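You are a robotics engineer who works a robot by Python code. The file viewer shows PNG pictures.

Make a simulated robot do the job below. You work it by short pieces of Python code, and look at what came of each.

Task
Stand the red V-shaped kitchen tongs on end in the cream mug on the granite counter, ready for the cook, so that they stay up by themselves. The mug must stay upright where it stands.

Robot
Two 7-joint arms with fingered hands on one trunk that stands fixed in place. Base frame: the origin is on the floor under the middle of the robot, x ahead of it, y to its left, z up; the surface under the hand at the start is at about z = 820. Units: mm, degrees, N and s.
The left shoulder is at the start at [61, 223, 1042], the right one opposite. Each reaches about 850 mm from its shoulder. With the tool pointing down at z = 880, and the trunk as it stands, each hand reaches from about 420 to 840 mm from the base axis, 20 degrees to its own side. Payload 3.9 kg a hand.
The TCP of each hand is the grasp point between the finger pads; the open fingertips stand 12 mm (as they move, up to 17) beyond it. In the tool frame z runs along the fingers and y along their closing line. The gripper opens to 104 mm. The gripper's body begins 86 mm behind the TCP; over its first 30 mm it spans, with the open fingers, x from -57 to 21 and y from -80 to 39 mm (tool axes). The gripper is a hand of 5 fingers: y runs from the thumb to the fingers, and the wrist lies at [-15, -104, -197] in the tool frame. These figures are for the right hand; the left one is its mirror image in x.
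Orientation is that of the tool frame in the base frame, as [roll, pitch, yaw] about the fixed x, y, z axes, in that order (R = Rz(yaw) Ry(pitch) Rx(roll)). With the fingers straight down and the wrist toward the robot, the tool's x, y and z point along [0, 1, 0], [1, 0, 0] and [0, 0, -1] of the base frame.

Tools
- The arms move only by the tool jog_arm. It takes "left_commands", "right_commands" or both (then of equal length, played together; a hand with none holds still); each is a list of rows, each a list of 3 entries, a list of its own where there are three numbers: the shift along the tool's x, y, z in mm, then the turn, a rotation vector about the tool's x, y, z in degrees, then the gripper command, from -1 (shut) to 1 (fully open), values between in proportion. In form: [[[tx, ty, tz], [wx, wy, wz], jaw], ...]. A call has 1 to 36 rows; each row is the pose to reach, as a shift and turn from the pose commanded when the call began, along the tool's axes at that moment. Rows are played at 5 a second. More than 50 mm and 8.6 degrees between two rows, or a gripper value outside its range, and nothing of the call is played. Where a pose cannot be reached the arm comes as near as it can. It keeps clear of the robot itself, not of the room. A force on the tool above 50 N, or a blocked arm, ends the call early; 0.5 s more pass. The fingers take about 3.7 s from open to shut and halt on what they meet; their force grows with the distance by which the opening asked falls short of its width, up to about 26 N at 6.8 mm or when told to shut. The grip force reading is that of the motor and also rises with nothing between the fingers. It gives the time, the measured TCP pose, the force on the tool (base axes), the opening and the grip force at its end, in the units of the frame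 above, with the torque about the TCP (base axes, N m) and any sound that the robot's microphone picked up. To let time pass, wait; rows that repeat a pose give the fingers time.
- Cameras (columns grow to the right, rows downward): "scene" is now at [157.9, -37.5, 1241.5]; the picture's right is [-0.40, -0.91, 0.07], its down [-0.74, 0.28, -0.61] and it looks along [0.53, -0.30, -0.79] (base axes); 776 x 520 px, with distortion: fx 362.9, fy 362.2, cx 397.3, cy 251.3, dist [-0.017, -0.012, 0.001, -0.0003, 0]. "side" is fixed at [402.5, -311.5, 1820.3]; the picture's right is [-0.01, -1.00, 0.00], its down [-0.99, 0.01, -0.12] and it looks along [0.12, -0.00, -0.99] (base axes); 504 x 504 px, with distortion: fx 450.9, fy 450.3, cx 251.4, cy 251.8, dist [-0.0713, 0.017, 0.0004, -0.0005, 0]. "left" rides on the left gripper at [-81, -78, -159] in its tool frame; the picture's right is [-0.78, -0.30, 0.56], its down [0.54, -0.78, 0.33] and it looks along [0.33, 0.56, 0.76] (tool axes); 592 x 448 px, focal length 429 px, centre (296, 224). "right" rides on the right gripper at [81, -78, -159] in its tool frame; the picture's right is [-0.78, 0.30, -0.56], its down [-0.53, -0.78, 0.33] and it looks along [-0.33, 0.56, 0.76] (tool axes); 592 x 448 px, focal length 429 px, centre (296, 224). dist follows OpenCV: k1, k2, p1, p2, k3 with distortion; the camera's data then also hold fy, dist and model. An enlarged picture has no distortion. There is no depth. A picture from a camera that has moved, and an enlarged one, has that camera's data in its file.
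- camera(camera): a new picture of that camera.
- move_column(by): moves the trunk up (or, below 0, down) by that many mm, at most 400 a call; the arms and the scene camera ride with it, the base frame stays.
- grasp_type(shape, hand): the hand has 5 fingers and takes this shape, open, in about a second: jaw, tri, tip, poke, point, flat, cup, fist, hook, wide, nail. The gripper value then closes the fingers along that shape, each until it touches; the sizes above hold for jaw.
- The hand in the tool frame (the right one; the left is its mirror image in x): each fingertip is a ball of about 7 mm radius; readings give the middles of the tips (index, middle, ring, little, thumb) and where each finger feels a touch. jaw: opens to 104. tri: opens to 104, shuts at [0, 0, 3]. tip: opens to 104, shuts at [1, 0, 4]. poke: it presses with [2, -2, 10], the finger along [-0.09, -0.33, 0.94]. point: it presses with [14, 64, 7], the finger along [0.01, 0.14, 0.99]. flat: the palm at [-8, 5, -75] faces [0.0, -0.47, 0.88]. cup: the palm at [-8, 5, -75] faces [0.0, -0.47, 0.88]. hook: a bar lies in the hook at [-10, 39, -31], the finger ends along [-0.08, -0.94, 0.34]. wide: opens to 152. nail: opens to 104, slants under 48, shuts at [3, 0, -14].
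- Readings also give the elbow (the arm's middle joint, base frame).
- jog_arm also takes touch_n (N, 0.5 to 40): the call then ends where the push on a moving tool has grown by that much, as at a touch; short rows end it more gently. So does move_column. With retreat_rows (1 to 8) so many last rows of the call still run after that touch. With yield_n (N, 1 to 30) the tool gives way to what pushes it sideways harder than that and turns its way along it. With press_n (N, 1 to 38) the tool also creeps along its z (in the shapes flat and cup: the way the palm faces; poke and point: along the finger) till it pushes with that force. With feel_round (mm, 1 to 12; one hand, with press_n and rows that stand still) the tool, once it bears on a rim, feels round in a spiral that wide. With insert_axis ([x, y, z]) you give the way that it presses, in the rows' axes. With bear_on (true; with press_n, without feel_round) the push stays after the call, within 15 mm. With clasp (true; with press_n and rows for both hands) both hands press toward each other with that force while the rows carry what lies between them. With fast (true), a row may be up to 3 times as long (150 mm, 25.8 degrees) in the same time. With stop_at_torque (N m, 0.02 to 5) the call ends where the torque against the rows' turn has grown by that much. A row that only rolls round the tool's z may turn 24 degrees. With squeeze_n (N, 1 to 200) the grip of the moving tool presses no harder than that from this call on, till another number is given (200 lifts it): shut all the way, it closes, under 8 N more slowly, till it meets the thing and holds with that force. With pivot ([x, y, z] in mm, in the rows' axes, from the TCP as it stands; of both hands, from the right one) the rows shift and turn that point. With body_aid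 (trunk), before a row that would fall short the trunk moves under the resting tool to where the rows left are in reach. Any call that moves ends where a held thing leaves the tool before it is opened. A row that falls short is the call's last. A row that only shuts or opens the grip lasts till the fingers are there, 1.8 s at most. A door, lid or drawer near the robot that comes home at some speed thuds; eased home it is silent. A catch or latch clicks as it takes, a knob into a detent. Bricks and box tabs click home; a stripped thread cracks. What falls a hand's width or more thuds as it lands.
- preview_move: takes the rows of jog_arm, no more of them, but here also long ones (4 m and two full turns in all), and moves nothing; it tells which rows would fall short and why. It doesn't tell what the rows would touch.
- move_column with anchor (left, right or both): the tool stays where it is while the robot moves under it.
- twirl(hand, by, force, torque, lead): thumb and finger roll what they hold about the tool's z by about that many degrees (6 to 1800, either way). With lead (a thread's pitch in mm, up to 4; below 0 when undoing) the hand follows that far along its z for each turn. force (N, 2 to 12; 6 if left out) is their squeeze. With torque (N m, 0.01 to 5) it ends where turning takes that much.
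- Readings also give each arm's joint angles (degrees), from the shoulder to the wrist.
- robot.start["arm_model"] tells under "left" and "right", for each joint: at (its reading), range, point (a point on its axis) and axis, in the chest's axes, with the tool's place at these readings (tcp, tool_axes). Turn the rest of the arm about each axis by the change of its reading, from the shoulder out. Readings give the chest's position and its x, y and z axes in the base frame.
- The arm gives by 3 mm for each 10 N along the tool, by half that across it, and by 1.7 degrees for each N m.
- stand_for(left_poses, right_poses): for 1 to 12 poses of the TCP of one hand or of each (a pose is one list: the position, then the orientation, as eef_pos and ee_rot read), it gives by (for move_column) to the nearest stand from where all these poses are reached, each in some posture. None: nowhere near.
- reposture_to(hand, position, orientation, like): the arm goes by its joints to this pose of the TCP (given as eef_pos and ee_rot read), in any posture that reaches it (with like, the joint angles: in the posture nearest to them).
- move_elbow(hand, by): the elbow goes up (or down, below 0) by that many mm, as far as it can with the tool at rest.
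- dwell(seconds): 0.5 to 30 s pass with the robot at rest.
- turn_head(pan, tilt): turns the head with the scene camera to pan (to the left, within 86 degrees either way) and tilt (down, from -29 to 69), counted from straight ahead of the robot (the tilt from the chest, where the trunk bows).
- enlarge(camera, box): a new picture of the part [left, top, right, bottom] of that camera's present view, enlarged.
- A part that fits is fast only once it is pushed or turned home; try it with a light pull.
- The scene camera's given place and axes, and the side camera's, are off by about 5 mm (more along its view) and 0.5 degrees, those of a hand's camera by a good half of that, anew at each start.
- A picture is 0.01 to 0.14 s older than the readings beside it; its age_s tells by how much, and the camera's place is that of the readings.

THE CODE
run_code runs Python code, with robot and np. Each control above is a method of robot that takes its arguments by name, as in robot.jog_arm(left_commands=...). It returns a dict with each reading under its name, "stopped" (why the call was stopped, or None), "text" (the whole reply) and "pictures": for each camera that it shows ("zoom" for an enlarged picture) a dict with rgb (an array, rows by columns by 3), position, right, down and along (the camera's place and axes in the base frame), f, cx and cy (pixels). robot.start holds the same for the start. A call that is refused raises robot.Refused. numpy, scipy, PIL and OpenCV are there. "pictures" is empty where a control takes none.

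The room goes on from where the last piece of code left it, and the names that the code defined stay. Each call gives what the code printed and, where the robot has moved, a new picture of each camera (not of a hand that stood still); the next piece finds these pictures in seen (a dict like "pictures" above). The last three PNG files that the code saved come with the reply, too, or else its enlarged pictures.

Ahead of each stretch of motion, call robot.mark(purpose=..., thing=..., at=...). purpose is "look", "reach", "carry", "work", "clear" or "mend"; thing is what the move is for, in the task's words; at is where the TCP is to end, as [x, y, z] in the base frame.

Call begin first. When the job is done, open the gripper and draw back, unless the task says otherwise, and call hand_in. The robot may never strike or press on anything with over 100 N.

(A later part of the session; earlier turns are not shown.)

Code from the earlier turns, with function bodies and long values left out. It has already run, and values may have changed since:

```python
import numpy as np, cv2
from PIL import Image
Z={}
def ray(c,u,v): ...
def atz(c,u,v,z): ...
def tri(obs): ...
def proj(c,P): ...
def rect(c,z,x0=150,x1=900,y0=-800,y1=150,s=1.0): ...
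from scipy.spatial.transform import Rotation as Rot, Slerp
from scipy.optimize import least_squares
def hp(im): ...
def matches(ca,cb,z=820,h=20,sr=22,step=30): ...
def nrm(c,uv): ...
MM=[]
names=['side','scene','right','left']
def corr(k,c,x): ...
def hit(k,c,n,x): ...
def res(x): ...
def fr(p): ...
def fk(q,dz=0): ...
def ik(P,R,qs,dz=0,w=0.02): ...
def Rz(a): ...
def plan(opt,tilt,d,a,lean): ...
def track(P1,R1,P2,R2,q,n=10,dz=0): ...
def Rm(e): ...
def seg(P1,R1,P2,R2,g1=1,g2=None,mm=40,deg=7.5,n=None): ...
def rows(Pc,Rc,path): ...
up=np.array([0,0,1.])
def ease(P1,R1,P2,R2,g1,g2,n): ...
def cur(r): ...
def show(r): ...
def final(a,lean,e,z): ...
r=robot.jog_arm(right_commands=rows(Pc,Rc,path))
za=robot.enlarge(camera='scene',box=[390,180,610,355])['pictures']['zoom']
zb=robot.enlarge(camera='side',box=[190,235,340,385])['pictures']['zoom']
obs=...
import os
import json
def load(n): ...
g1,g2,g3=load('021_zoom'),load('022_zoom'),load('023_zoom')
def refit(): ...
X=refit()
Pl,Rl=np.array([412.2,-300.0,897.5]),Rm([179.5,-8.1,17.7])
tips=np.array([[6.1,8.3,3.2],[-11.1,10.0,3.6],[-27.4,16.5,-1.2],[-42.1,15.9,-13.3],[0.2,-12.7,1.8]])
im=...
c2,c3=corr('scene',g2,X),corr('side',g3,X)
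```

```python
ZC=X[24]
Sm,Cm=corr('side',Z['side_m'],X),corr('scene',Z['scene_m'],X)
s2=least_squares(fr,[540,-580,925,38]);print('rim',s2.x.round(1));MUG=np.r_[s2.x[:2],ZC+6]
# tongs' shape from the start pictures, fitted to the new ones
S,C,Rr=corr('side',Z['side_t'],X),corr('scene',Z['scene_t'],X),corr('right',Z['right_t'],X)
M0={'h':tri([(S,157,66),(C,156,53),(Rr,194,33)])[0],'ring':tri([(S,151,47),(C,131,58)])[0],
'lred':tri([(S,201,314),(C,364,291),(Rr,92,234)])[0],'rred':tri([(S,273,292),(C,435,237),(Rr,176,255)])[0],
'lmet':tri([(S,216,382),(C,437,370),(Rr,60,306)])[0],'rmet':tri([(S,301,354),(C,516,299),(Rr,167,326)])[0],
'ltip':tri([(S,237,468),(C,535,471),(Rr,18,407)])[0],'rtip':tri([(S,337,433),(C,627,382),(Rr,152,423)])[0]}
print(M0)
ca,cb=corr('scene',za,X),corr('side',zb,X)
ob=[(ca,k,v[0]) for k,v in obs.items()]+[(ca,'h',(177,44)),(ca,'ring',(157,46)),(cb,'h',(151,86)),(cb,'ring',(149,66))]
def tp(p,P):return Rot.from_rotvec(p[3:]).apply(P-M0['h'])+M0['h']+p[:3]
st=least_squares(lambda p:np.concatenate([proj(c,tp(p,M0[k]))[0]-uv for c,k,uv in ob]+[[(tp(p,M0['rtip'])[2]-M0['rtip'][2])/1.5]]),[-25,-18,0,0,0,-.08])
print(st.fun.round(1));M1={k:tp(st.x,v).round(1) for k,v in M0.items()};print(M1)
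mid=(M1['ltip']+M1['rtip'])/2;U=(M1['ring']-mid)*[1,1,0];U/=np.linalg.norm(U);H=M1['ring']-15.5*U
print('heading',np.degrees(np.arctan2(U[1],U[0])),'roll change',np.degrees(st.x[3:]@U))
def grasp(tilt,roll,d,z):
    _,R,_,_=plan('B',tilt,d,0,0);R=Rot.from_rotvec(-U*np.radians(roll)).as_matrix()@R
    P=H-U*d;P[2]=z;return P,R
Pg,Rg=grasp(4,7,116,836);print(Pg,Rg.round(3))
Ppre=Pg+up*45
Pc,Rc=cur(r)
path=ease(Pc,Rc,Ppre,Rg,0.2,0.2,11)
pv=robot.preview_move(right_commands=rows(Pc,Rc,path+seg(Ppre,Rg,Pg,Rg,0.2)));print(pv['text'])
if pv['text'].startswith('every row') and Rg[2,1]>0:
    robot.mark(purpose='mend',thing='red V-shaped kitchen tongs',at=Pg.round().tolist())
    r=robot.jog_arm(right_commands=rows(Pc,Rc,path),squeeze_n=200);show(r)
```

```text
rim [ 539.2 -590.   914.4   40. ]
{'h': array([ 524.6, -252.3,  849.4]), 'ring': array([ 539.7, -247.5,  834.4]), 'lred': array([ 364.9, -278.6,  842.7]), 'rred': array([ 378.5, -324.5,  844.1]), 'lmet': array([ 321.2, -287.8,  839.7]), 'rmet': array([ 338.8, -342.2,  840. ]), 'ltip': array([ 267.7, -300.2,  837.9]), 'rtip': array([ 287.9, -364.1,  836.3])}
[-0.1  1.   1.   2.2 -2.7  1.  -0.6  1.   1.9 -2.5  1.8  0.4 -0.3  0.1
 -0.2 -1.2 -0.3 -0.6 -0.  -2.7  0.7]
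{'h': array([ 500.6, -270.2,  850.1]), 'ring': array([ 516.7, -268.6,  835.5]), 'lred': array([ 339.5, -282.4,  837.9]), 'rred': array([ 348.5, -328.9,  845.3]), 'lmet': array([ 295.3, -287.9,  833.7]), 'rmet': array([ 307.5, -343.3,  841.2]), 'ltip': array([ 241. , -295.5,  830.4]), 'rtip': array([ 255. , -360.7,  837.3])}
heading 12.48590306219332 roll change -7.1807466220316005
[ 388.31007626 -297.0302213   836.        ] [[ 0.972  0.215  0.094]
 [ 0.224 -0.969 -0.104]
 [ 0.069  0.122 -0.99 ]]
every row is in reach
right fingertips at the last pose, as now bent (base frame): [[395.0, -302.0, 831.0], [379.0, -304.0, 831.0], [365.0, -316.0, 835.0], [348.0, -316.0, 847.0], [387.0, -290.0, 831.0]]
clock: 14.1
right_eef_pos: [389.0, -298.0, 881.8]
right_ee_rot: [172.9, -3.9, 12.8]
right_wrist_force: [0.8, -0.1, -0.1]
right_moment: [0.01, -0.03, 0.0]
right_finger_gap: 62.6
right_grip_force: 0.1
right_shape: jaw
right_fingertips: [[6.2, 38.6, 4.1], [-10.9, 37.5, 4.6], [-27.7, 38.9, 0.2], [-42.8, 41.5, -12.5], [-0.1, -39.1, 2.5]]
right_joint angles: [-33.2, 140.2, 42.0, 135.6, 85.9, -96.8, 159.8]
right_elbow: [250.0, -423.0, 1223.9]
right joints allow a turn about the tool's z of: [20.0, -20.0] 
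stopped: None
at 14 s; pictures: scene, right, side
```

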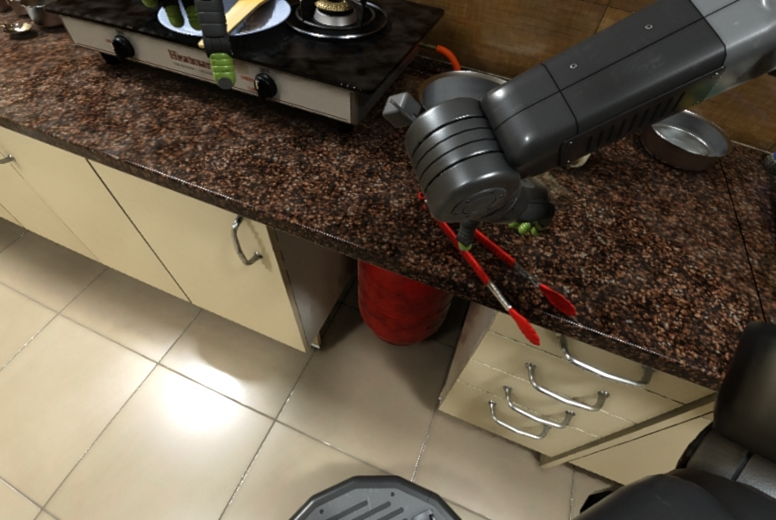

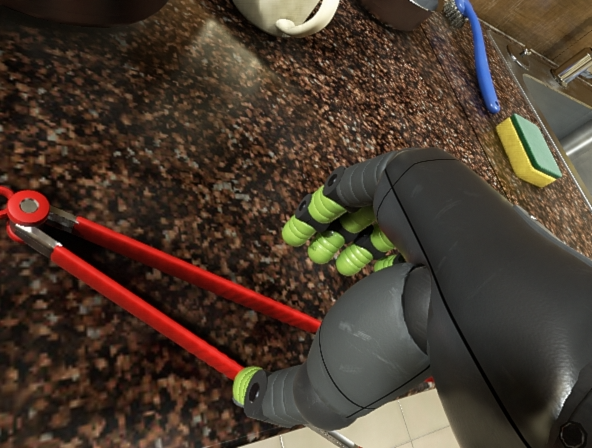

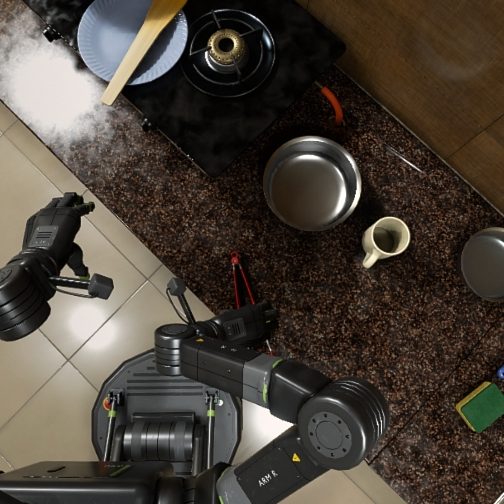

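```python
P4=dict(seen);R4=corr('right',P4['right'],X)
print('hinge px',proj(R4,M1['h']),tri([(ca,177,44),(cb,151,86),(R4,30,206)]))
Pc,Rc=cur(r)
Pg,Rg=grasp(4,7.5,116,835.7)
if np.linalg.norm(proj(R4,M1['h'])[0]-[30,206])<8:
    r=robot.jog_arm(right_commands=rows(Pc,Rc,ease(Pc,Rc,Pg,Rg,0.2,0.1,9)),touch_n=2.5);show(r)
    print(Pg)
    if r['stopped'] is None and abs(r['right_eef_pos'][2]-Pg[2])<1.3 and r['right_wrist_force'][2]<2.5:
        r=robot.jog_arm(right_commands=[[[0,0,0],[0,0,0],20/52-1]]*3);show(r)
```

```text
hinge px [[ 31.39167389 204.3204914 ]] (array([ 500.4, -270. ,  849.9]), [0.4, 0.4, 0.7])
clock: 17.0
right_eef_pos: [387.0, -296.7, 836.1]
right_ee_rot: [172.8, -4.1, 13.3]
right_wrist_force: [-0.8, 1.1, 0.3]
right_moment: [0.02, -0.03, -0.04]
right_finger_gap: 57.8
right_grip_force: 0.1
right_shape: jaw
right_fingertips: [[5.2, 35.8, 4.3], [-12.0, 35.7, 4.3], [-27.0, 35.7, 0.0], [-42.4, 38.8, -12.3], [0.6, -36.7, 3.1]]
right_touch: [-, -, -, -, [-2.9, -40.1, 10.6]]
right_joint angles: [-42.7, 139.9, 42.3, 136.4, 78.3, -97.2, 165.6]
right_elbow: [276.4, -424.5, 1185.2]
right joints allow a turn about the tool's z of: [10.0, -20.0]
stopped in row 9 (right hand): the force on the tool changed by as much as was asked; the commanded pose now lies on the row's line, as far along as the tool got 
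stopped: stopped in row 9 (right hand): the force on the tool changed by as much as was asked; the commanded pose now lies on the row's line, as far along as the tool got
[ 388.31007626 -297.0302213   835.7       ]
at 17 s; pictures: scene, right, side
```

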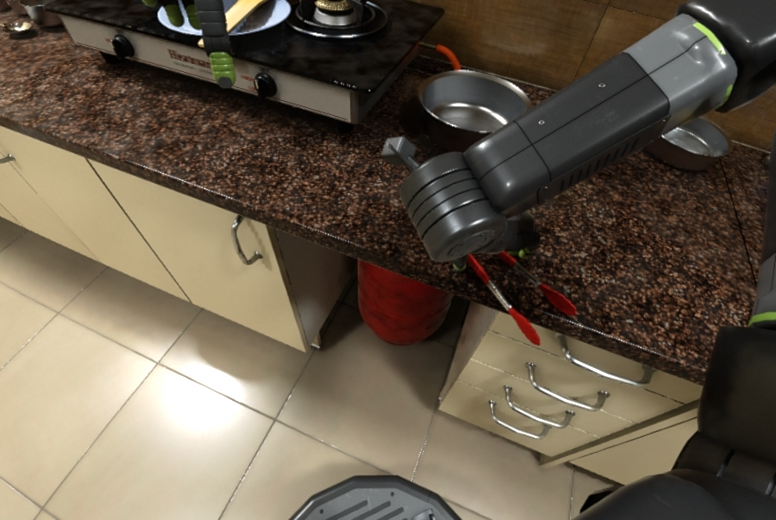

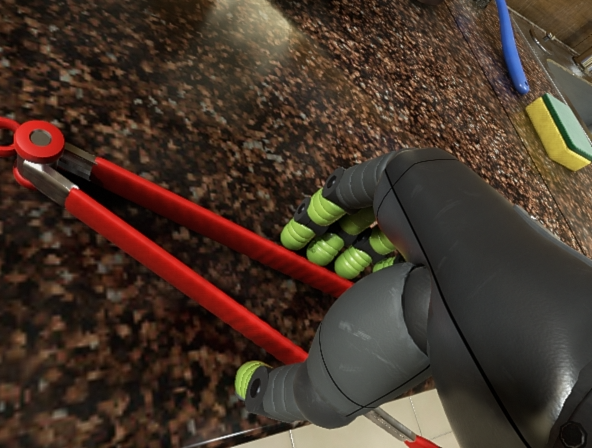

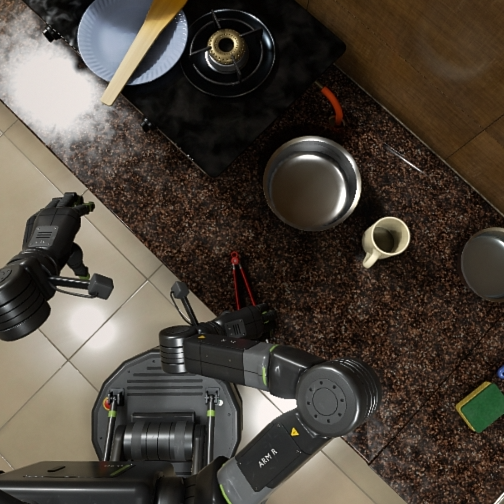

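```python
Pc,Rc=cur(r)
r=robot.jog_arm(right_commands=rows(Pc,Rc,[(Pc+up*0.7,Rc,20/52-1)]*4));show(r)
z1=robot.enlarge(camera='right',box=[210,220,390,356])['pictures']['zoom']
```

```text
clock: 18.9
right_eef_pos: [387.4, -297.4, 837.5]
right_ee_rot: [172.7, -4.1, 13.4]
right_wrist_force: [0.4, -1.5, 2.5]
right_mean force: [-0.1, -0.15, 0.28]
right_moment: [-0.02, 0.03, 0.08]
right_finger_gap: 17.5
right_grip_force: 2.7
right_shape: jaw
right_fingertips: [[5.8, 12.7, 4.3], [-10.2, 14.2, 3.2], [-28.6, 19.4, 0.3], [-42.9, 12.2, -12.1], [-0.8, -15.2, 1.6]]
right_touch: [[6.4, 8.1, 2.9], [-11.9, 8.6, 3.5], -, [-43.1, 8.0, -11.2], [0.1, -8.8, 2.1]]
right_joint angles: [-42.5, 139.9, 42.3, 136.5, 78.3, -97.4, 165.4]
right_elbow: [274.5, -424.9, 1186.9]
right joints allow a turn about the tool's z of: [10.0, -20.0] 
stopped: None
at 19 s; pictures: scene, right, side, 042_zoom.png
```

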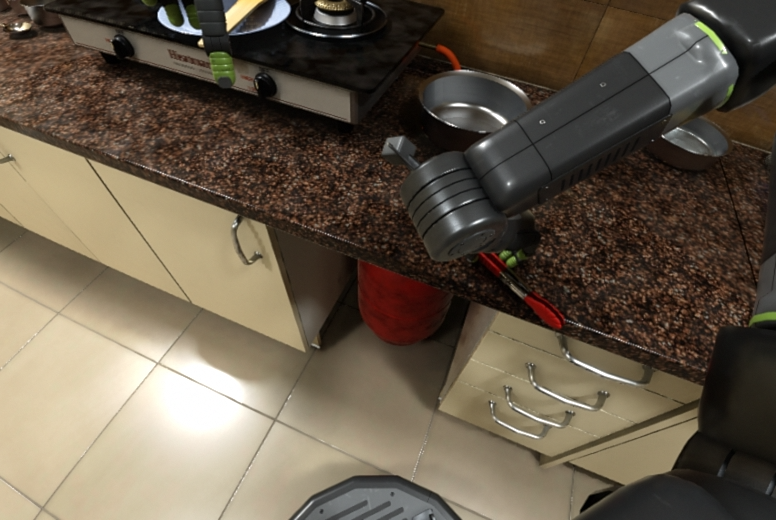

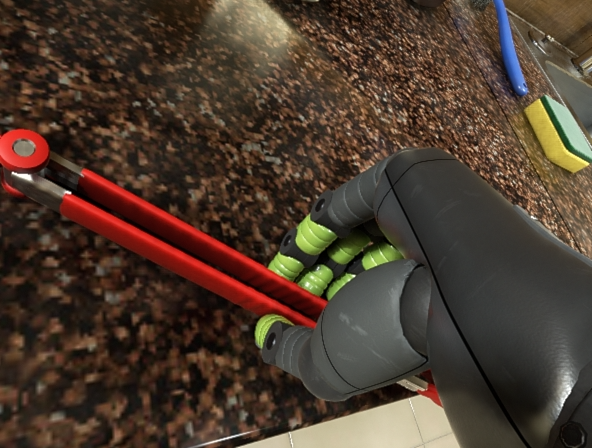

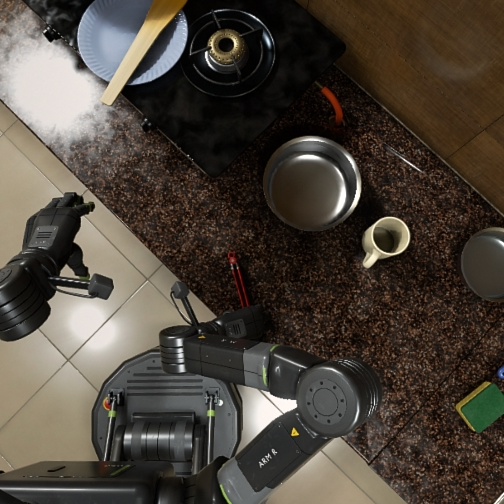

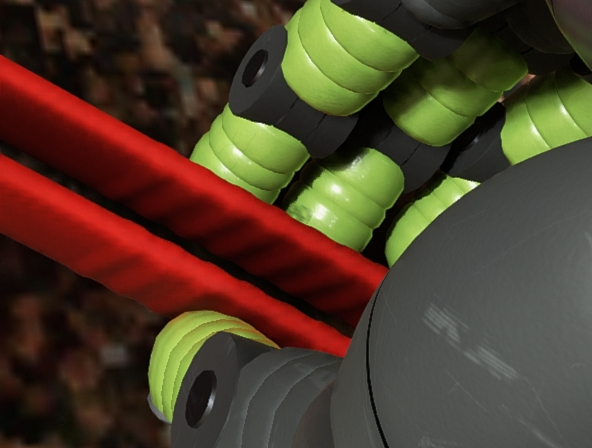

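```python
P5=dict(seen)
z1=robot.enlarge(camera='right',box=[0,110,180,246])['pictures']['zoom']
z2=robot.enlarge(camera='scene',box=[440,235,590,340])['pictures']['zoom']
z3=robot.enlarge(camera='side',box=[190,240,290,340])['pictures']['zoom']
```

```text
at 19 s; pictures: 044_zoom.png, 045_zoom.png, 046_zoom.png
```

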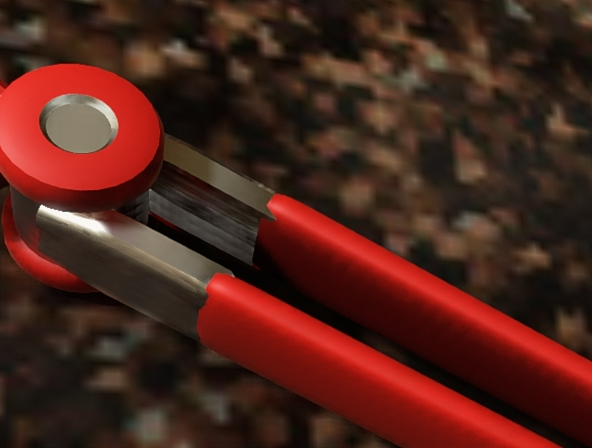

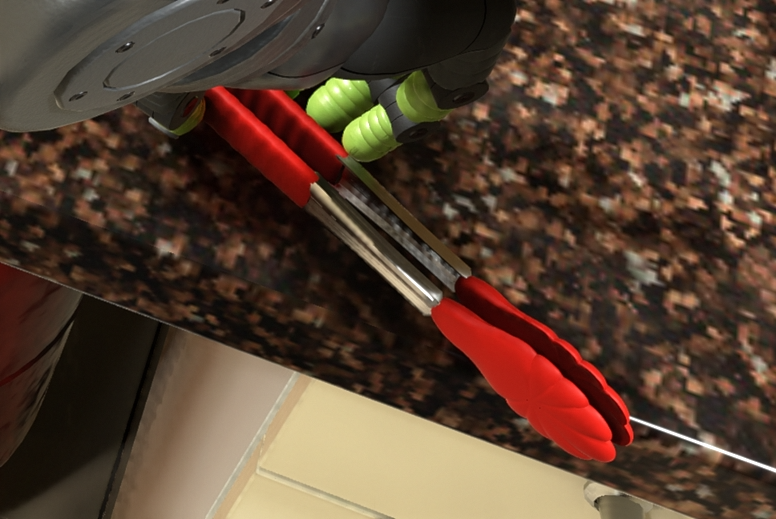

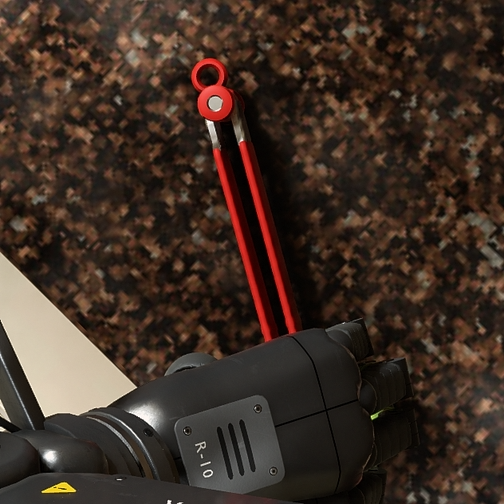

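```python
Pc,Rc=cur(r)
p,e=tri([(corr('right',z1,X),79,123),(corr('side',z3,X),216,103)]);print('hinge top',p,e,(Rc.T@(p-Pc)).round(1))
r=robot.jog_arm(right_commands=[[[0,0,0],[0,0,0],6/52-1]]*4);show(r)
zA=robot.enlarge(camera='right',box=[0,110,340,367])['pictures']['zoom']
z2=robot.enlarge(camera='scene',box=[440,235,590,340])['pictures']['zoom']
z3=robot.enlarge(camera='side',box=[190,240,290,340])['pictures']['zoom']
```

```text
hinge top [ 501.6 -265.5  846.8] [0.5, 0.5] [118.8  -4.4  -1.4]
clock: 20.5
right_eef_pos: [387.2, -295.6, 837.5]
right_ee_rot: [172.7, -4.1, 13.4]
right_wrist_force: [0.0, 1.3, 0.6]
right_mean force: [0.06, -0.1, 0.22]
right_moment: [-0.05, 0.03, 0.0]
right_finger_gap: 11.2
right_grip_force: 16.1
right_shape: jaw
right_fingertips: [[5.5, 10.8, 4.3], [-11.3, 11.4, 2.7], [-28.1, 13.0, 0.4], [-41.9, 10.9, -12.9], [0.1, -10.7, 2.0]]
right_touch: [[5.9, 6.6, 4.0], [-11.1, 6.1, 3.1], -, -, [0.0, -4.8, 2.1]]
right_joint angles: [-42.6, 140.0, 42.3, 136.4, 78.4, -97.3, 165.5]
right_elbow: [275.3, -420.4, 1184.0]
right joints allow a turn about the tool's z of: [10.0, -20.0] 
stopped: None
at 20 s; pictures: scene, right, side, 048_zoom.png, 049_zoom.png, 050_zoom.png
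```

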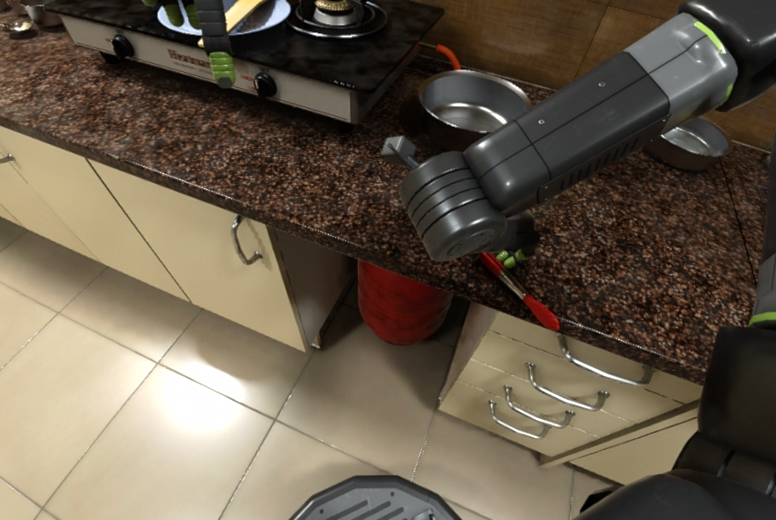

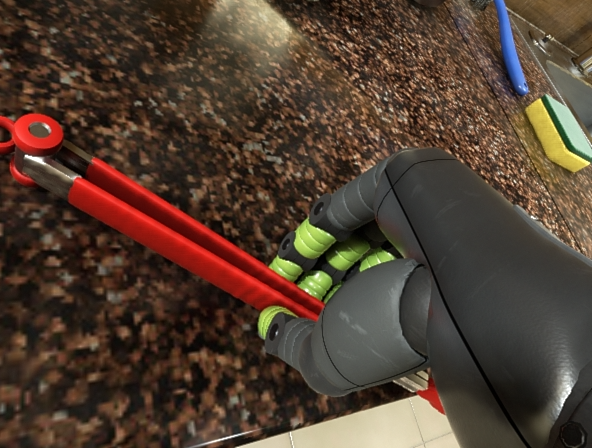

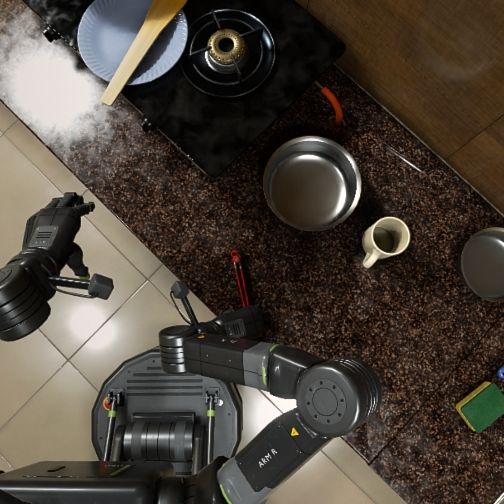

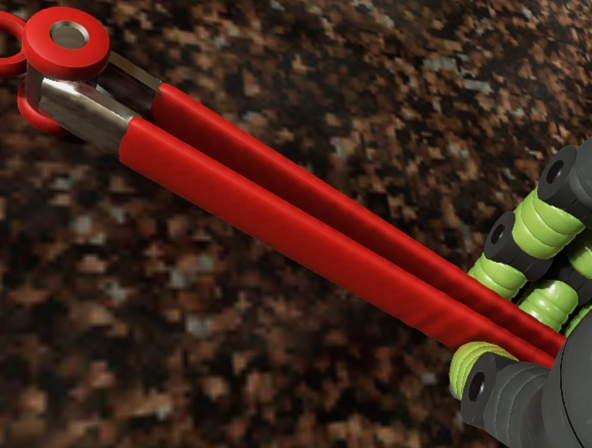

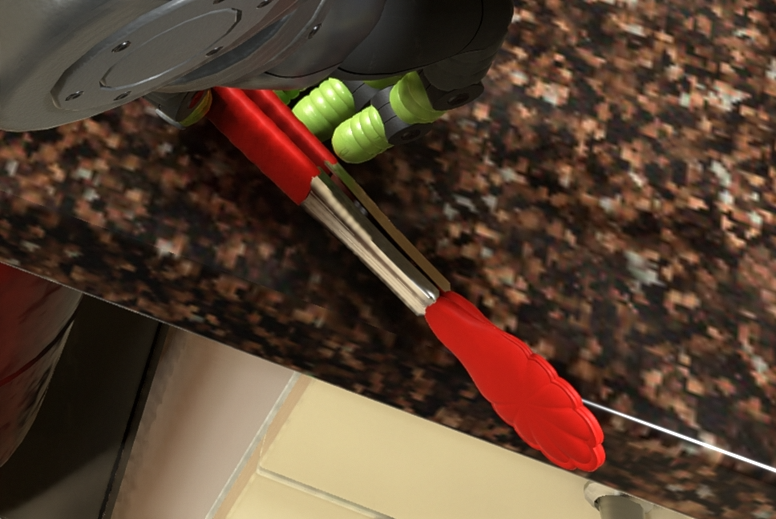

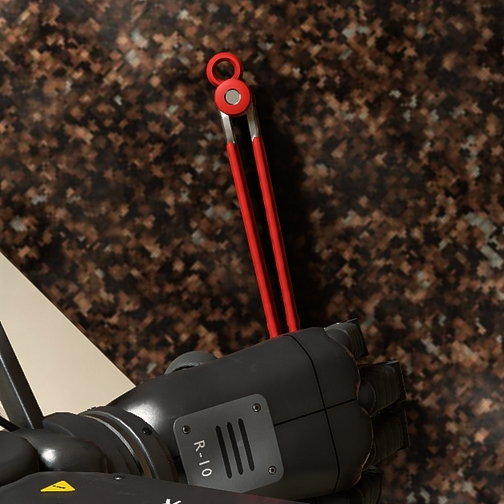

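```python
Pc,Rc=cur(r)
p,e=tri([(corr('right',zA,X),68,34),(corr('side',z3,X),232,97)]);print('hinge top',p,e,(Rc.T@(p-Pc)).round(1))
p,e=tri([(corr('right',zA,X),0,47),(corr('side',z3,X),225,69)]);print('ring',p,e,(Rc.T@(p-Pc)).round(1))
def ony(c,u,v,y):
    o,d=ray(c,u,v);o=Rc.T@(o-Pc);d=Rc.T@d;return (o+d*(y-o[1])/d[1]).round(1)
c2=corr('scene',z2,X)
print('red end top',ony(c2,323,171,0.5),'bottom',ony(c2,299,205,-4),'metal end top',ony(c2,445,291,0),'tip',ony(c2,599,466,0))
for t in r['right_fingertips']:print(proj(c2,Pc+Rc@t).round())
```

```text
hinge top [ 503.6 -272.6  849.8] [0.3, 0.3] [119.1   5.   -3.2]
ring [ 517.3 -269.4  832.7] [0.4, 0.4] [131.9   2.8  14.7]
red end top [-42.1   0.5  -6.2] bottom [-42.8  -4.    8.5] metal end top [-87.1   0.   -8.9] tip [-143.     0.    -2.9]
[[223.  51.]]
[[266.  88.]]
[[313. 123.]]
[[356. 139.]]
[[183.  98.]]
at 20 s; pictures: none, as the robot has not moved
```

```python
G=6/52-1
robot.mark(purpose='carry',thing='red V-shaped kitchen tongs',at=[535,-618,965])
pth=[(Pc+np.array(d),Rc,G) for d in([0,0,4],[0,-1,11],[1,-4,20],[3,-10,30],[6,-19,39],[9,-29,47],[12,-38,53],[14,-44,56])]
r=robot.jog_arm(right_commands=rows(Pc,Rc,pth));show(r)
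zB=robot.enlarge(camera='right',box=[0,110,340,367])['pictures']['zoom']
z2=robot.enlarge(camera='scene',box=[410,140,650,310])['pictures']['zoom']
z3=robot.enlarge(camera='side',box=[200,225,350,375])['pictures']['zoom']
```

```text
clock: 22.6
right_eef_pos: [402.2, -340.7, 890.8]
right_ee_rot: [172.6, -3.9, 13.3]
right_wrist_force: [0.7, -0.1, -1.5]
right_moment: [0.0, -0.04, -0.03]
right_finger_gap: 8.8
right_grip_force: 10.3
right_shape: jaw
right_fingertips: [[6.0, 10.3, 3.6], [-11.0, 10.3, 2.9], [-28.0, 10.6, -0.3], [-43.1, 11.1, -11.7], [0.1, -13.0, 2.9]]
right_touch: [[5.8, 5.6, 3.7], [-10.4, 5.2, 2.2], -, -, [0.3, -7.3, 3.2]]
right_joint angles: [-30.4, 130.3, 39.6, 134.2, 79.2, -99.8, 149.4]
right_elbow: [217.7, -460.9, 1200.5]
right joints allow a turn about the tool's z of: [30.0, -40.0] 
stopped: None
at 23 s; pictures: scene, right, side, 053_zoom.png, 054_zoom.png, 055_zoom.png
```

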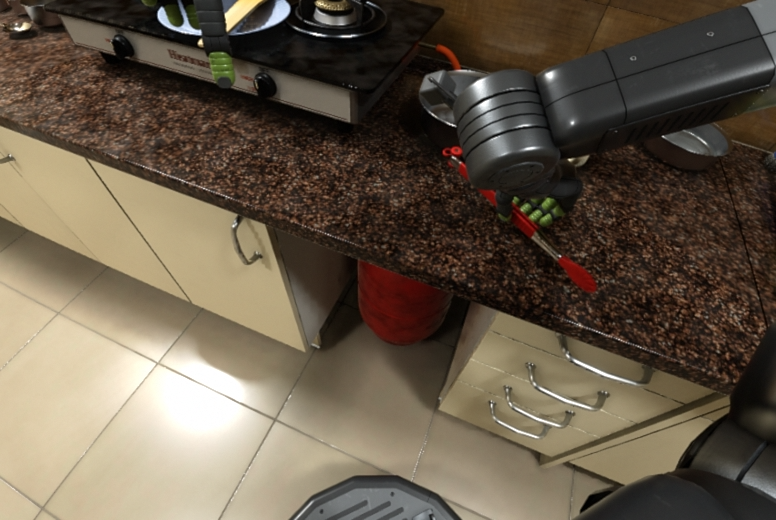

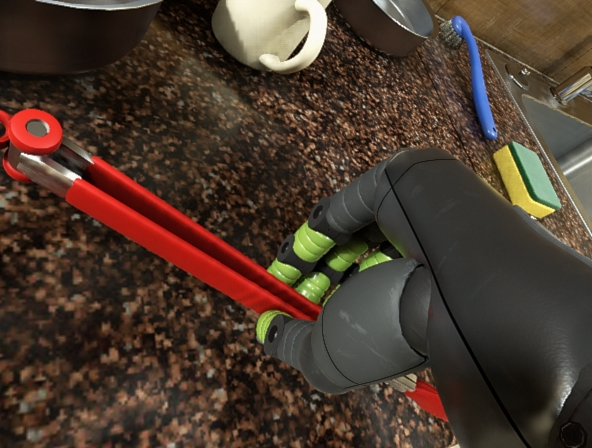

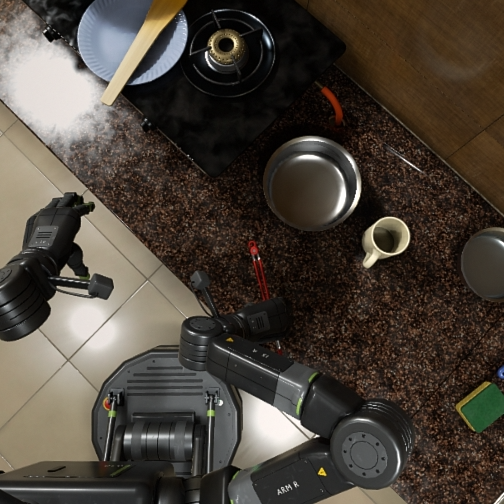

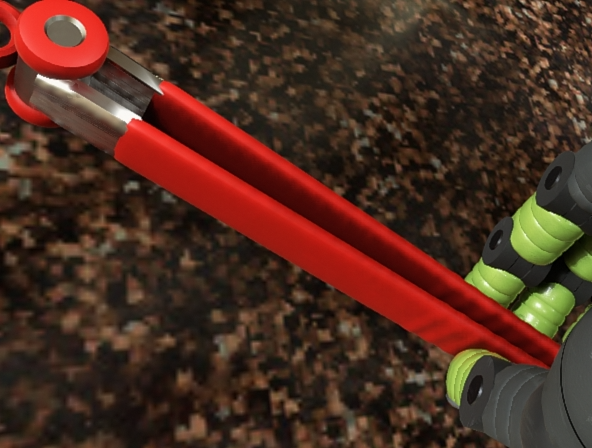

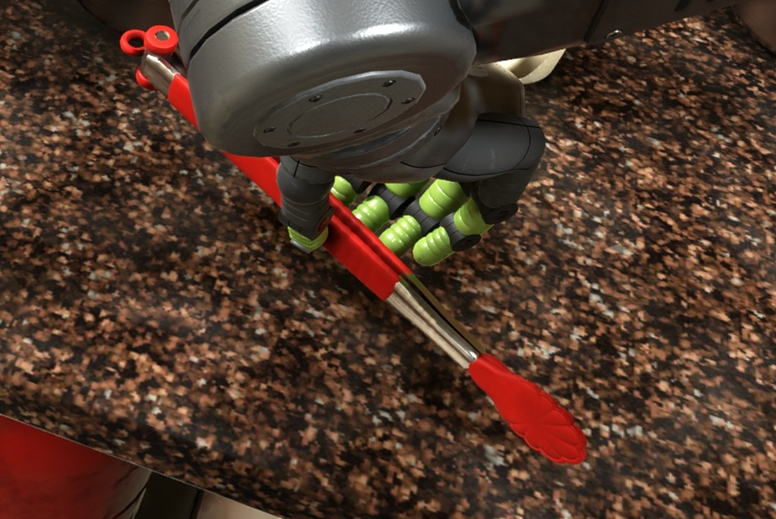

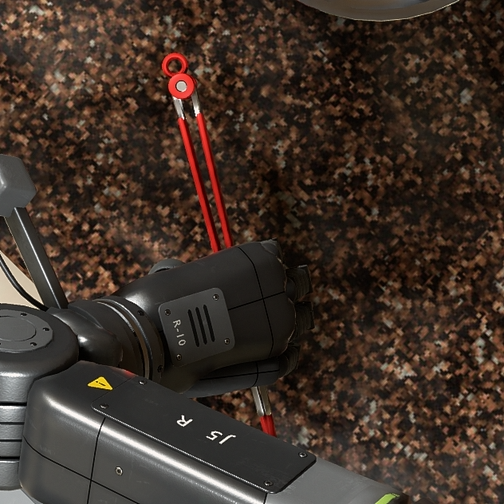

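```python
Pc,Rc=cur(r)
c1,c2,c3=corr('right',zB,X),corr('scene',z2,X),corr('side',z3,X)
for nm,o in(('hinge top',[(c1,65,31),(c2,163,36),(c3,181,86)]),('ring',[(c2,135,42),(c3,175,66)]),('metal end top',[(c2,482,353),(c3,267,416)])):
    p,e=tri(o);print(nm,(Rc.T@(p-Pc)).round(1),e)
    if nm=='ring':ring_t=Rc.T@(p-Pc)
print('tip',ony(c2,584,459,-3))
tip_t=ony(c2,584,459,-3);print('mid z at thumb',np.interp(0,[tip_t[0],ring_t[0]],[tip_t[2],ring_t[2]]))
u_t=(ring_t-tip_t)/np.linalg.norm(ring_t-tip_t);end_t=ring_t+8*u_t
n_t=np.array([0,0,1.])-u_t*u_t[2];n_t/=np.linalg.norm(n_t);print(u_t)
AZ=-95
Pa,Ra=final(AZ,11,-2,942)
n=24;ts=np.linspace(0,1,n+1)[1:];ts=0.35*ts+0.65*(3*ts**2-2*ts**3);sl=Slerp([0,1],Rot.from_matrix([Rc,Ra]))
A0=Pc+Rc@end_t;A3=Pa+Ra@end_t;A1=A0+[-15,-70,25];A2=A3+[-20,100,12]
path=[]
for t in ts:
    R=sl(min(t,1)).as_matrix();path.append(((1-t)**3*A0+3*t*(1-t)**2*A1+3*t*t*(1-t)*A2+t**3*A3-R@end_t,R,G))
q=np.array(r['right_joint angles'])
for P,R,g in path[1::2]:
    q,e=ik(P,R,q);E=P+R@end_t
    print(P.round(),'end',E.round(),'pot gap',round(np.linalg.norm(E[:2]-[658,-436])-104),'cam',(P+R@[81,-78,-159]).round(),q.round(),round(e,1))
Pf,Rf=final(AZ,11,5,826);print(Pf,(Pf+Rf@[81,-78,-159]).round())
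print(robot.preview_move(right_commands=rows(Pc,Rc,path+seg(Pa,Ra,Pf,Rf,G)))['text'])
```

```text
hinge top [116.3  -0.7 -14.6] [0.4, 0.2, 0.2]
ring [130.2  -3.   -0.5] [0.6, 0.6]
metal end top [-89.7  -1.   -1.7] [0.6, 0.6]
tip [-144.9   -3.     2. ]
mid z at thumb 0.6666567114993676
[ 0.99995765  0.00014819 -0.00920143]
[ 402. -355.  902.] end [ 534. -315.  904.] pot gap 69 cam [ 450. -235. 1047.] [ -28.  129.   37.  133.   78. -100.  142.] 0.0
[ 402. -377.  919.] end [ 531. -330.  908.] pot gap 61 cam [ 453. -245. 1052.] [ -24.  128.   34.  131.   77. -102.  132.] 0.0
[ 405. -406.  941.] end [ 529. -350.  915.] pot gap 51 cam [ 456. -258. 1057.] [ -19.  128.   30.  129.   74. -103.  119.] 0.0
[ 412. -438.  967.] end [ 526. -375.  922.] pot gap 41 cam [ 460. -275. 1061.] [ -14.  128.   26.  126.   71. -102.  104.] 0.0
[ 423. -471.  993.] end [ 525. -404.  929.] pot gap 33 cam [ 464. -294. 1064.] [ -11.  129.   21.  122.   66. -100.   89.] 0.0
[ 438. -504. 1019.] end [ 524. -436.  935.] pot gap 30 cam [ 467. -316. 1064.] [ -8. 130.  17. 117.  61. -96.  75.] 0.0
[ 457. -534. 1041.] end [ 525. -469.  940.] pot gap 33 cam [ 471. -340. 1061.] [ -8. 132.  14. 113.  56. -91.  63.] 0.0
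[ 477. -559. 1058.] end [ 527. -501.  943.] pot gap 42 cam [ 473. -365. 1055.] [ -9. 133.  12. 109.  52. -85.  52.] 0.0
[ 497. -580. 1069.] end [ 530. -530.  945.] pot gap 55 cam [ 475. -388. 1048.] [-10. 133.  10. 105.  47. -79.  43.] 0.0
[ 516. -596. 1075.] end [ 534. -556.  945.] pot gap 69 cam [ 476. -409. 1040.] [-12. 134.   9. 102.  44. -74.  37.] 0.0
[ 530. -607. 1078.] end [ 537. -575.  943.] pot gap 81 cam [ 477. -426. 1032.] [-13. 133.   8.  99.  40. -71.  32.] 0.0
[ 540. -614. 1078.] end [ 539. -588.  942.] pot gap 89 cam [ 477. -437. 1027.] [-15. 133.   8.  98.  38. -68.  29.] 0.0
[ 539.45254176 -620.90488886  961.77289698] [ 477. -444.  911.]
every row is in reach
right fingertips at the last pose, as now bent (base frame): [[547.0, -625.0, 958.0], [547.0, -627.0, 974.0], [548.0, -627.0, 992.0], [549.0, -618.0, 1009.0], [525.0, -623.0, 964.0]]
at 23 s; pictures: scene, side
```

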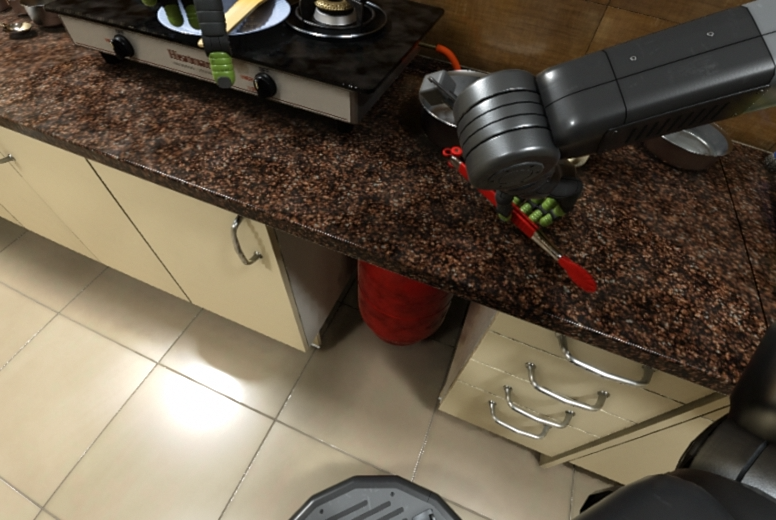

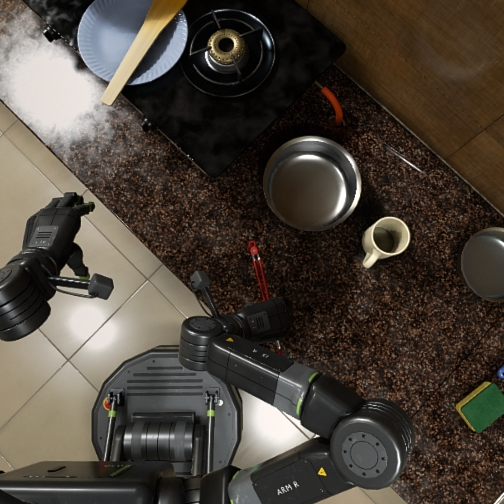

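```python
robot.mark(purpose='carry',thing='red V-shaped kitchen tongs',at=Pf.round().tolist())
r=robot.jog_arm(right_commands=rows(Pc,Rc,path));show(r)
Pc,Rc=cur(r);print('end',Pc+Rc@end_t)
z1=robot.enlarge(camera='right',box=[0,90,340,347])['pictures']['zoom']
z2=robot.enlarge(camera='scene',box=[490,20,700,175])['pictures']['zoom']
z3=robot.enlarge(camera='side',box=[350,185,490,325])['pictures']['zoom']
```

```text
clock: 28.1
right_eef_pos: [537.8, -612.4, 1079.5]
right_ee_rot: [178.8, 79.5, 83.5]
right_wrist_force: [0.0, 0.9, -1.6]
right_moment: [0.04, 0.0, -0.03]
right_finger_gap: 7.6
right_grip_force: 7.4
right_shape: jaw
right_fingertips: [[6.0, 10.3, 3.6], [-11.6, 9.6, 4.9], [-28.1, 12.2, 0.4], [-43.1, 11.1, -11.7], [-0.4, -13.9, 3.6]]
right_touch: [[6.0, 4.7, 3.7], [-10.6, 4.2, 2.6], -, -, [-0.4, -6.9, 2.8]]
right_joint angles: [-13.8, 133.6, 7.7, 98.8, 38.7, -69.1, 29.2]
right_elbow: [174.0, -457.4, 1242.5]
right joints allow a turn about the tool's z of: [90.0, -120.0] 
stopped: None
end [ 537.76015655 -586.51309308  943.72758353]
at 28 s; pictures: scene, right, side, 060_zoom.png, 061_zoom.png, 062_zoom.png
```

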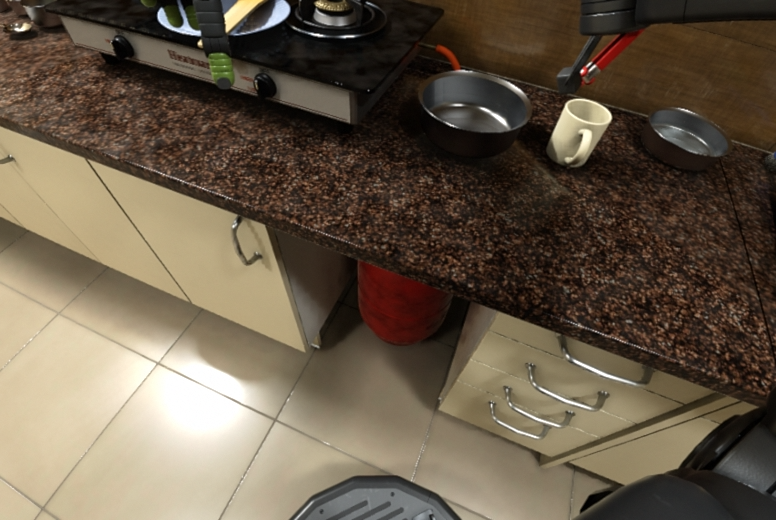

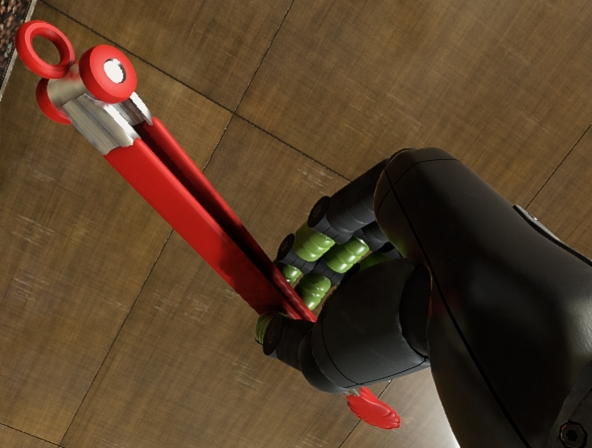

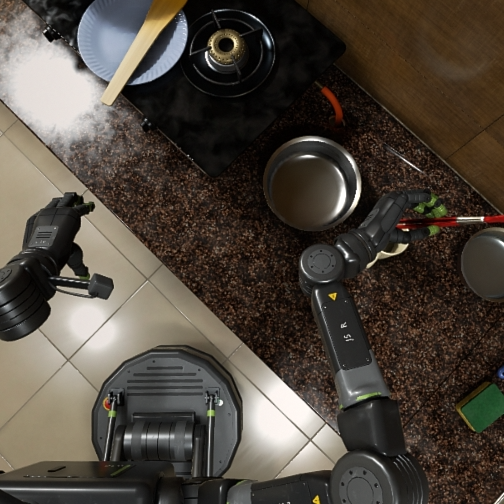

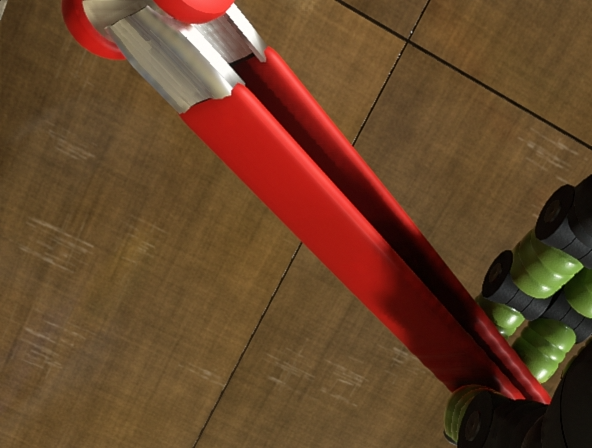

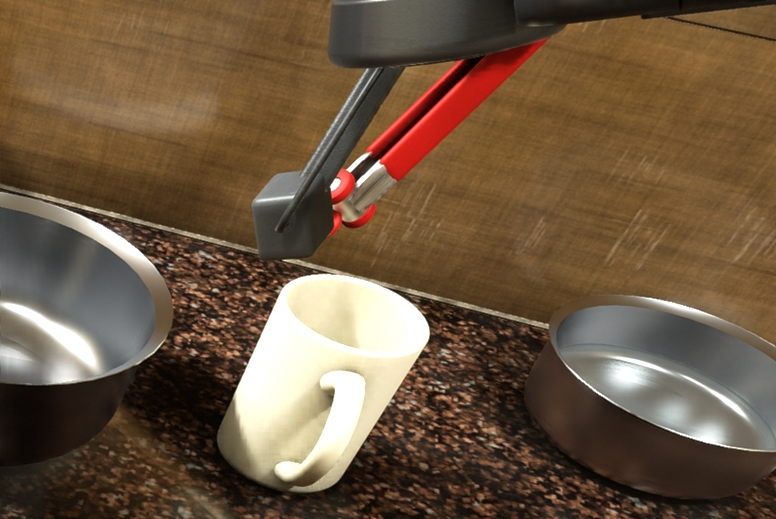

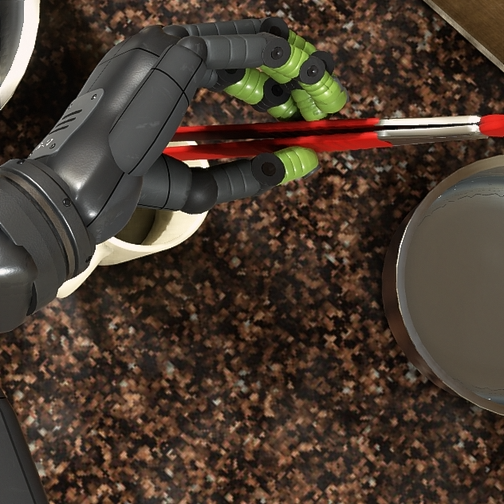

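```python
P6=dict(seen)
z1=robot.enlarge(camera='right',box=[0,0,200,151])['pictures']['zoom']
z4=robot.enlarge(camera='right',box=[200,230,480,442])['pictures']['zoom']
z3=robot.enlarge(camera='side',box=[384,160,504,280])['pictures']['zoom']
```

```text
at 28 s; pictures: 064_zoom.png, 065_zoom.png, 066_zoom.png
```

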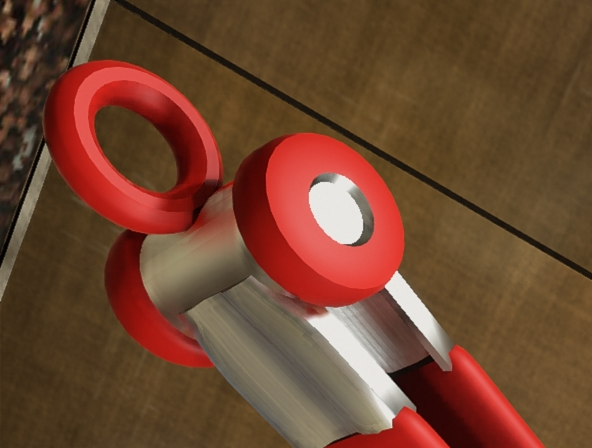

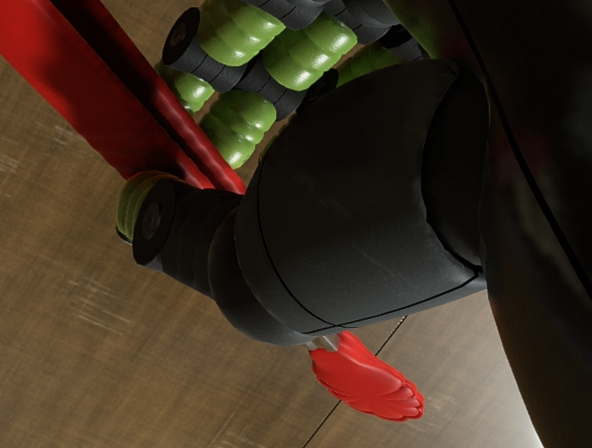

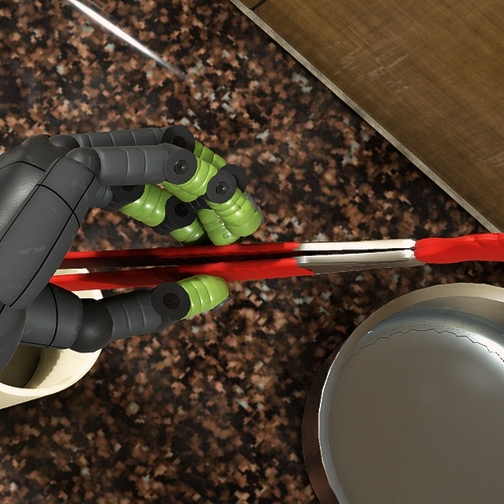

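```python
c1,c2,c3,c4=corr('right',z1,X),corr('scene',z2,X),corr('side',z3,X),corr('right',z4,X)
T={}
for nm,o in(('near sleeve top',[(c1,405,408),(c2,381,161)]),('far sleeve top',[(c1,456,346),(c2,367,150)]),('near sleeve bottom',[(c1,312,458),(c2,397,182)]),('metal end top',[(c4,343,330),(c3,416,246)])):
    p,e=tri(o);T[nm]=Rc.T@(p-Pc);print(nm,p,T[nm].round(1),e)
for y in(-3,0,3,6):print(y,'hinge top',ony(c1,341,209,y),'ring',ony(c1,134,147,y),'tip',ony(c4,423,410,y-3))
v=(T['near sleeve top']+T['far sleeve top'])/2-T['metal end top'];print(np.linalg.norm(v),np.degrees(np.arctan2(v[2],v[0])))
```

```text
near sleeve top [ 548.2 -562.4  994.6] [ 92.7   5.4 -34.4] [0.0, 0.0]
far sleeve top [ 558.8 -562.7  995.1] [ 92.4  16.  -35.2] [0.1, 0.1]
near sleeve bottom [ 541.6 -571.9  986.9] [ 98.5  -0.3 -23.1] [0.4, 0.4]
metal end top [ 528.5 -661.7 1151.5] [-79.9  -4.4  36. ] [1.3, 1.3]
-3 hinge top [104.3  -3.  -67.1] ring [121.5  -3.  -57.2] tip [-131.1   -6.    52.9]
0 hinge top [105.1   0.  -63.3] ring [123.    0.  -53.1] tip [-139.8   -3.    61.6]
3 hinge top [105.9   3.  -59.6] ring [124.4   3.  -49. ] tip [-148.5    0.    70.4]
6 hinge top [106.6   6.  -55.9] ring [125.9   6.  -44.8] tip [-157.2    3.    79.1]
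187.06935879507367 -22.314899067929645
at 28 s; pictures: none, as the robot has not moved
```

```python
def ang(c,a,b):return np.arccos(ray(c,*a)[1]@ray(c,*b)[1])
cB=corr('right',zB,X);PB,RB=np.array([402.2,-340.7,890.8]),Rm([172.6,-3.9,13.3])
dB=np.linalg.norm(PB+RB@[116.3,-0.7,-12.6]-cB['position'])
dia=ang(cB,(16,24),(107,52))*dB;d1=dia/ang(c1,(273,142),(365,298))
o,d=ray(c1,318,220);print(dia,dB,d1,Rc.T@(o+d*d1-Pc))
def onplane(c,P,R,u,v,z):
    o,d=ray(c,u,v);o=R.T@(o-P);d=R.T@d;return o+d*(z-o[2])/d[2]
Mo={'h':onplane(cB,PB,RB,65,31,-14.6),'ring':np.array([131,-3,-0.5]),'nst':onplane(cB,PB,RB,135,119,-8.3),'fst':onplane(cB,PB,RB,166,82,-8.3),'met':np.array([-89.7,-1,-3.]),'tip':np.array([-144.9,-2,2.])}
print(Mo)
ob=[(c1,'h',(341,209),4),(c1,'ring',(134,147),8),(c1,'nst',(405,408),5),(c1,'fst',(456,346),5),(c4,'met',(343,330),4),(c4,'tip',(423,410),4),(c3,'met',(416,246),5),(c2,'nst',(381,161),5),(c2,'fst',(367,150),5)]
def tw(p,P):return Rot.from_rotvec(p[3:]).apply(P)+p[:3]
sf=least_squares(lambda p:np.concatenate([(proj(c,Pc+Rc@tw(p,Mo[k]))[0]-uv)/s for c,k,uv,s in ob]+[[(tw(p,np.array([0,-1,0.7]))[1]+1.2)/0.7]]),[0,0,0,0,.38,0])
print(sf.fun.round(1),sf.x[:3].round(1),np.degrees(sf.x[3:]).round(1))
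print({k:tw(sf.x,v).round(1) for k,v in Mo.items()})
Ri=Rot.from_rotvec(sf.x[3:]).inv()
for t in([6.0,4.7,3.7],[-10.6,4.2,2.6],[-0.4,-6.9,2.8]):print('touch on tongs',Ri.apply(np.array(t)-sf.x[:3]).round(1))
E=Pc+Rc@tw(sf.x,np.array([138.5,-3,-0.5]));ax=Rc@Rot.from_rotvec(sf.x[3:]).apply([-1,0,0.009]);print('end',E,'axis',ax,np.degrees(np.arccos(ax[2])))
```

```text
15.867874471574838 176.16932473160216 143.42512421907762 [108.33280284   6.55278432 -51.67932868]
{'h': array([116.68305534,  -0.78684199, -14.6       ]), 'ring': array([131. ,  -3. ,  -0.5]), 'nst': array([97.70911107, -6.10780669, -8.3       ]), 'fst': array([97.54539965,  5.1761857 , -8.3       ]), 'met': array([-89.7,  -1. ,  -3. ]), 'tip': array([-144.9,   -2. ,    2. ])}
[-0.4 -0.2 -0.9  0.2  0.9  0.2 -0.   0.9  2.4  0.6 -3.2  1.4 -1.8 -1.3
 -0.7  0.2 -0.2  0.3  1.8] [4.1 1.1 2.5] [ 8.2 21.5  1.3]
{'h': array([107.3,   7.9, -53.5]), 'ring': array([125.8,   4.5, -46. ]), 'nst': array([ 91.9,   0.9, -41.5]), 'fst': array([ 91.8,  12. , -39.9]), 'met': array([-80.5,  -3.8,  32.2]), 'tip': array([-130. ,   -8.1,   56.7])}
touch on tongs [1.5 3.7 1.3]
touch on tongs [-13.5   3.   -5.7]
touch on tongs [-4.7 -7.9 -0.3]
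end [ 549.77962812 -541.09756096  957.88808058] axis [-0.10171233 -0.52729963  0.84361763] 32.475872743451575
at 28 s; pictures: none, as the robot has not moved
```

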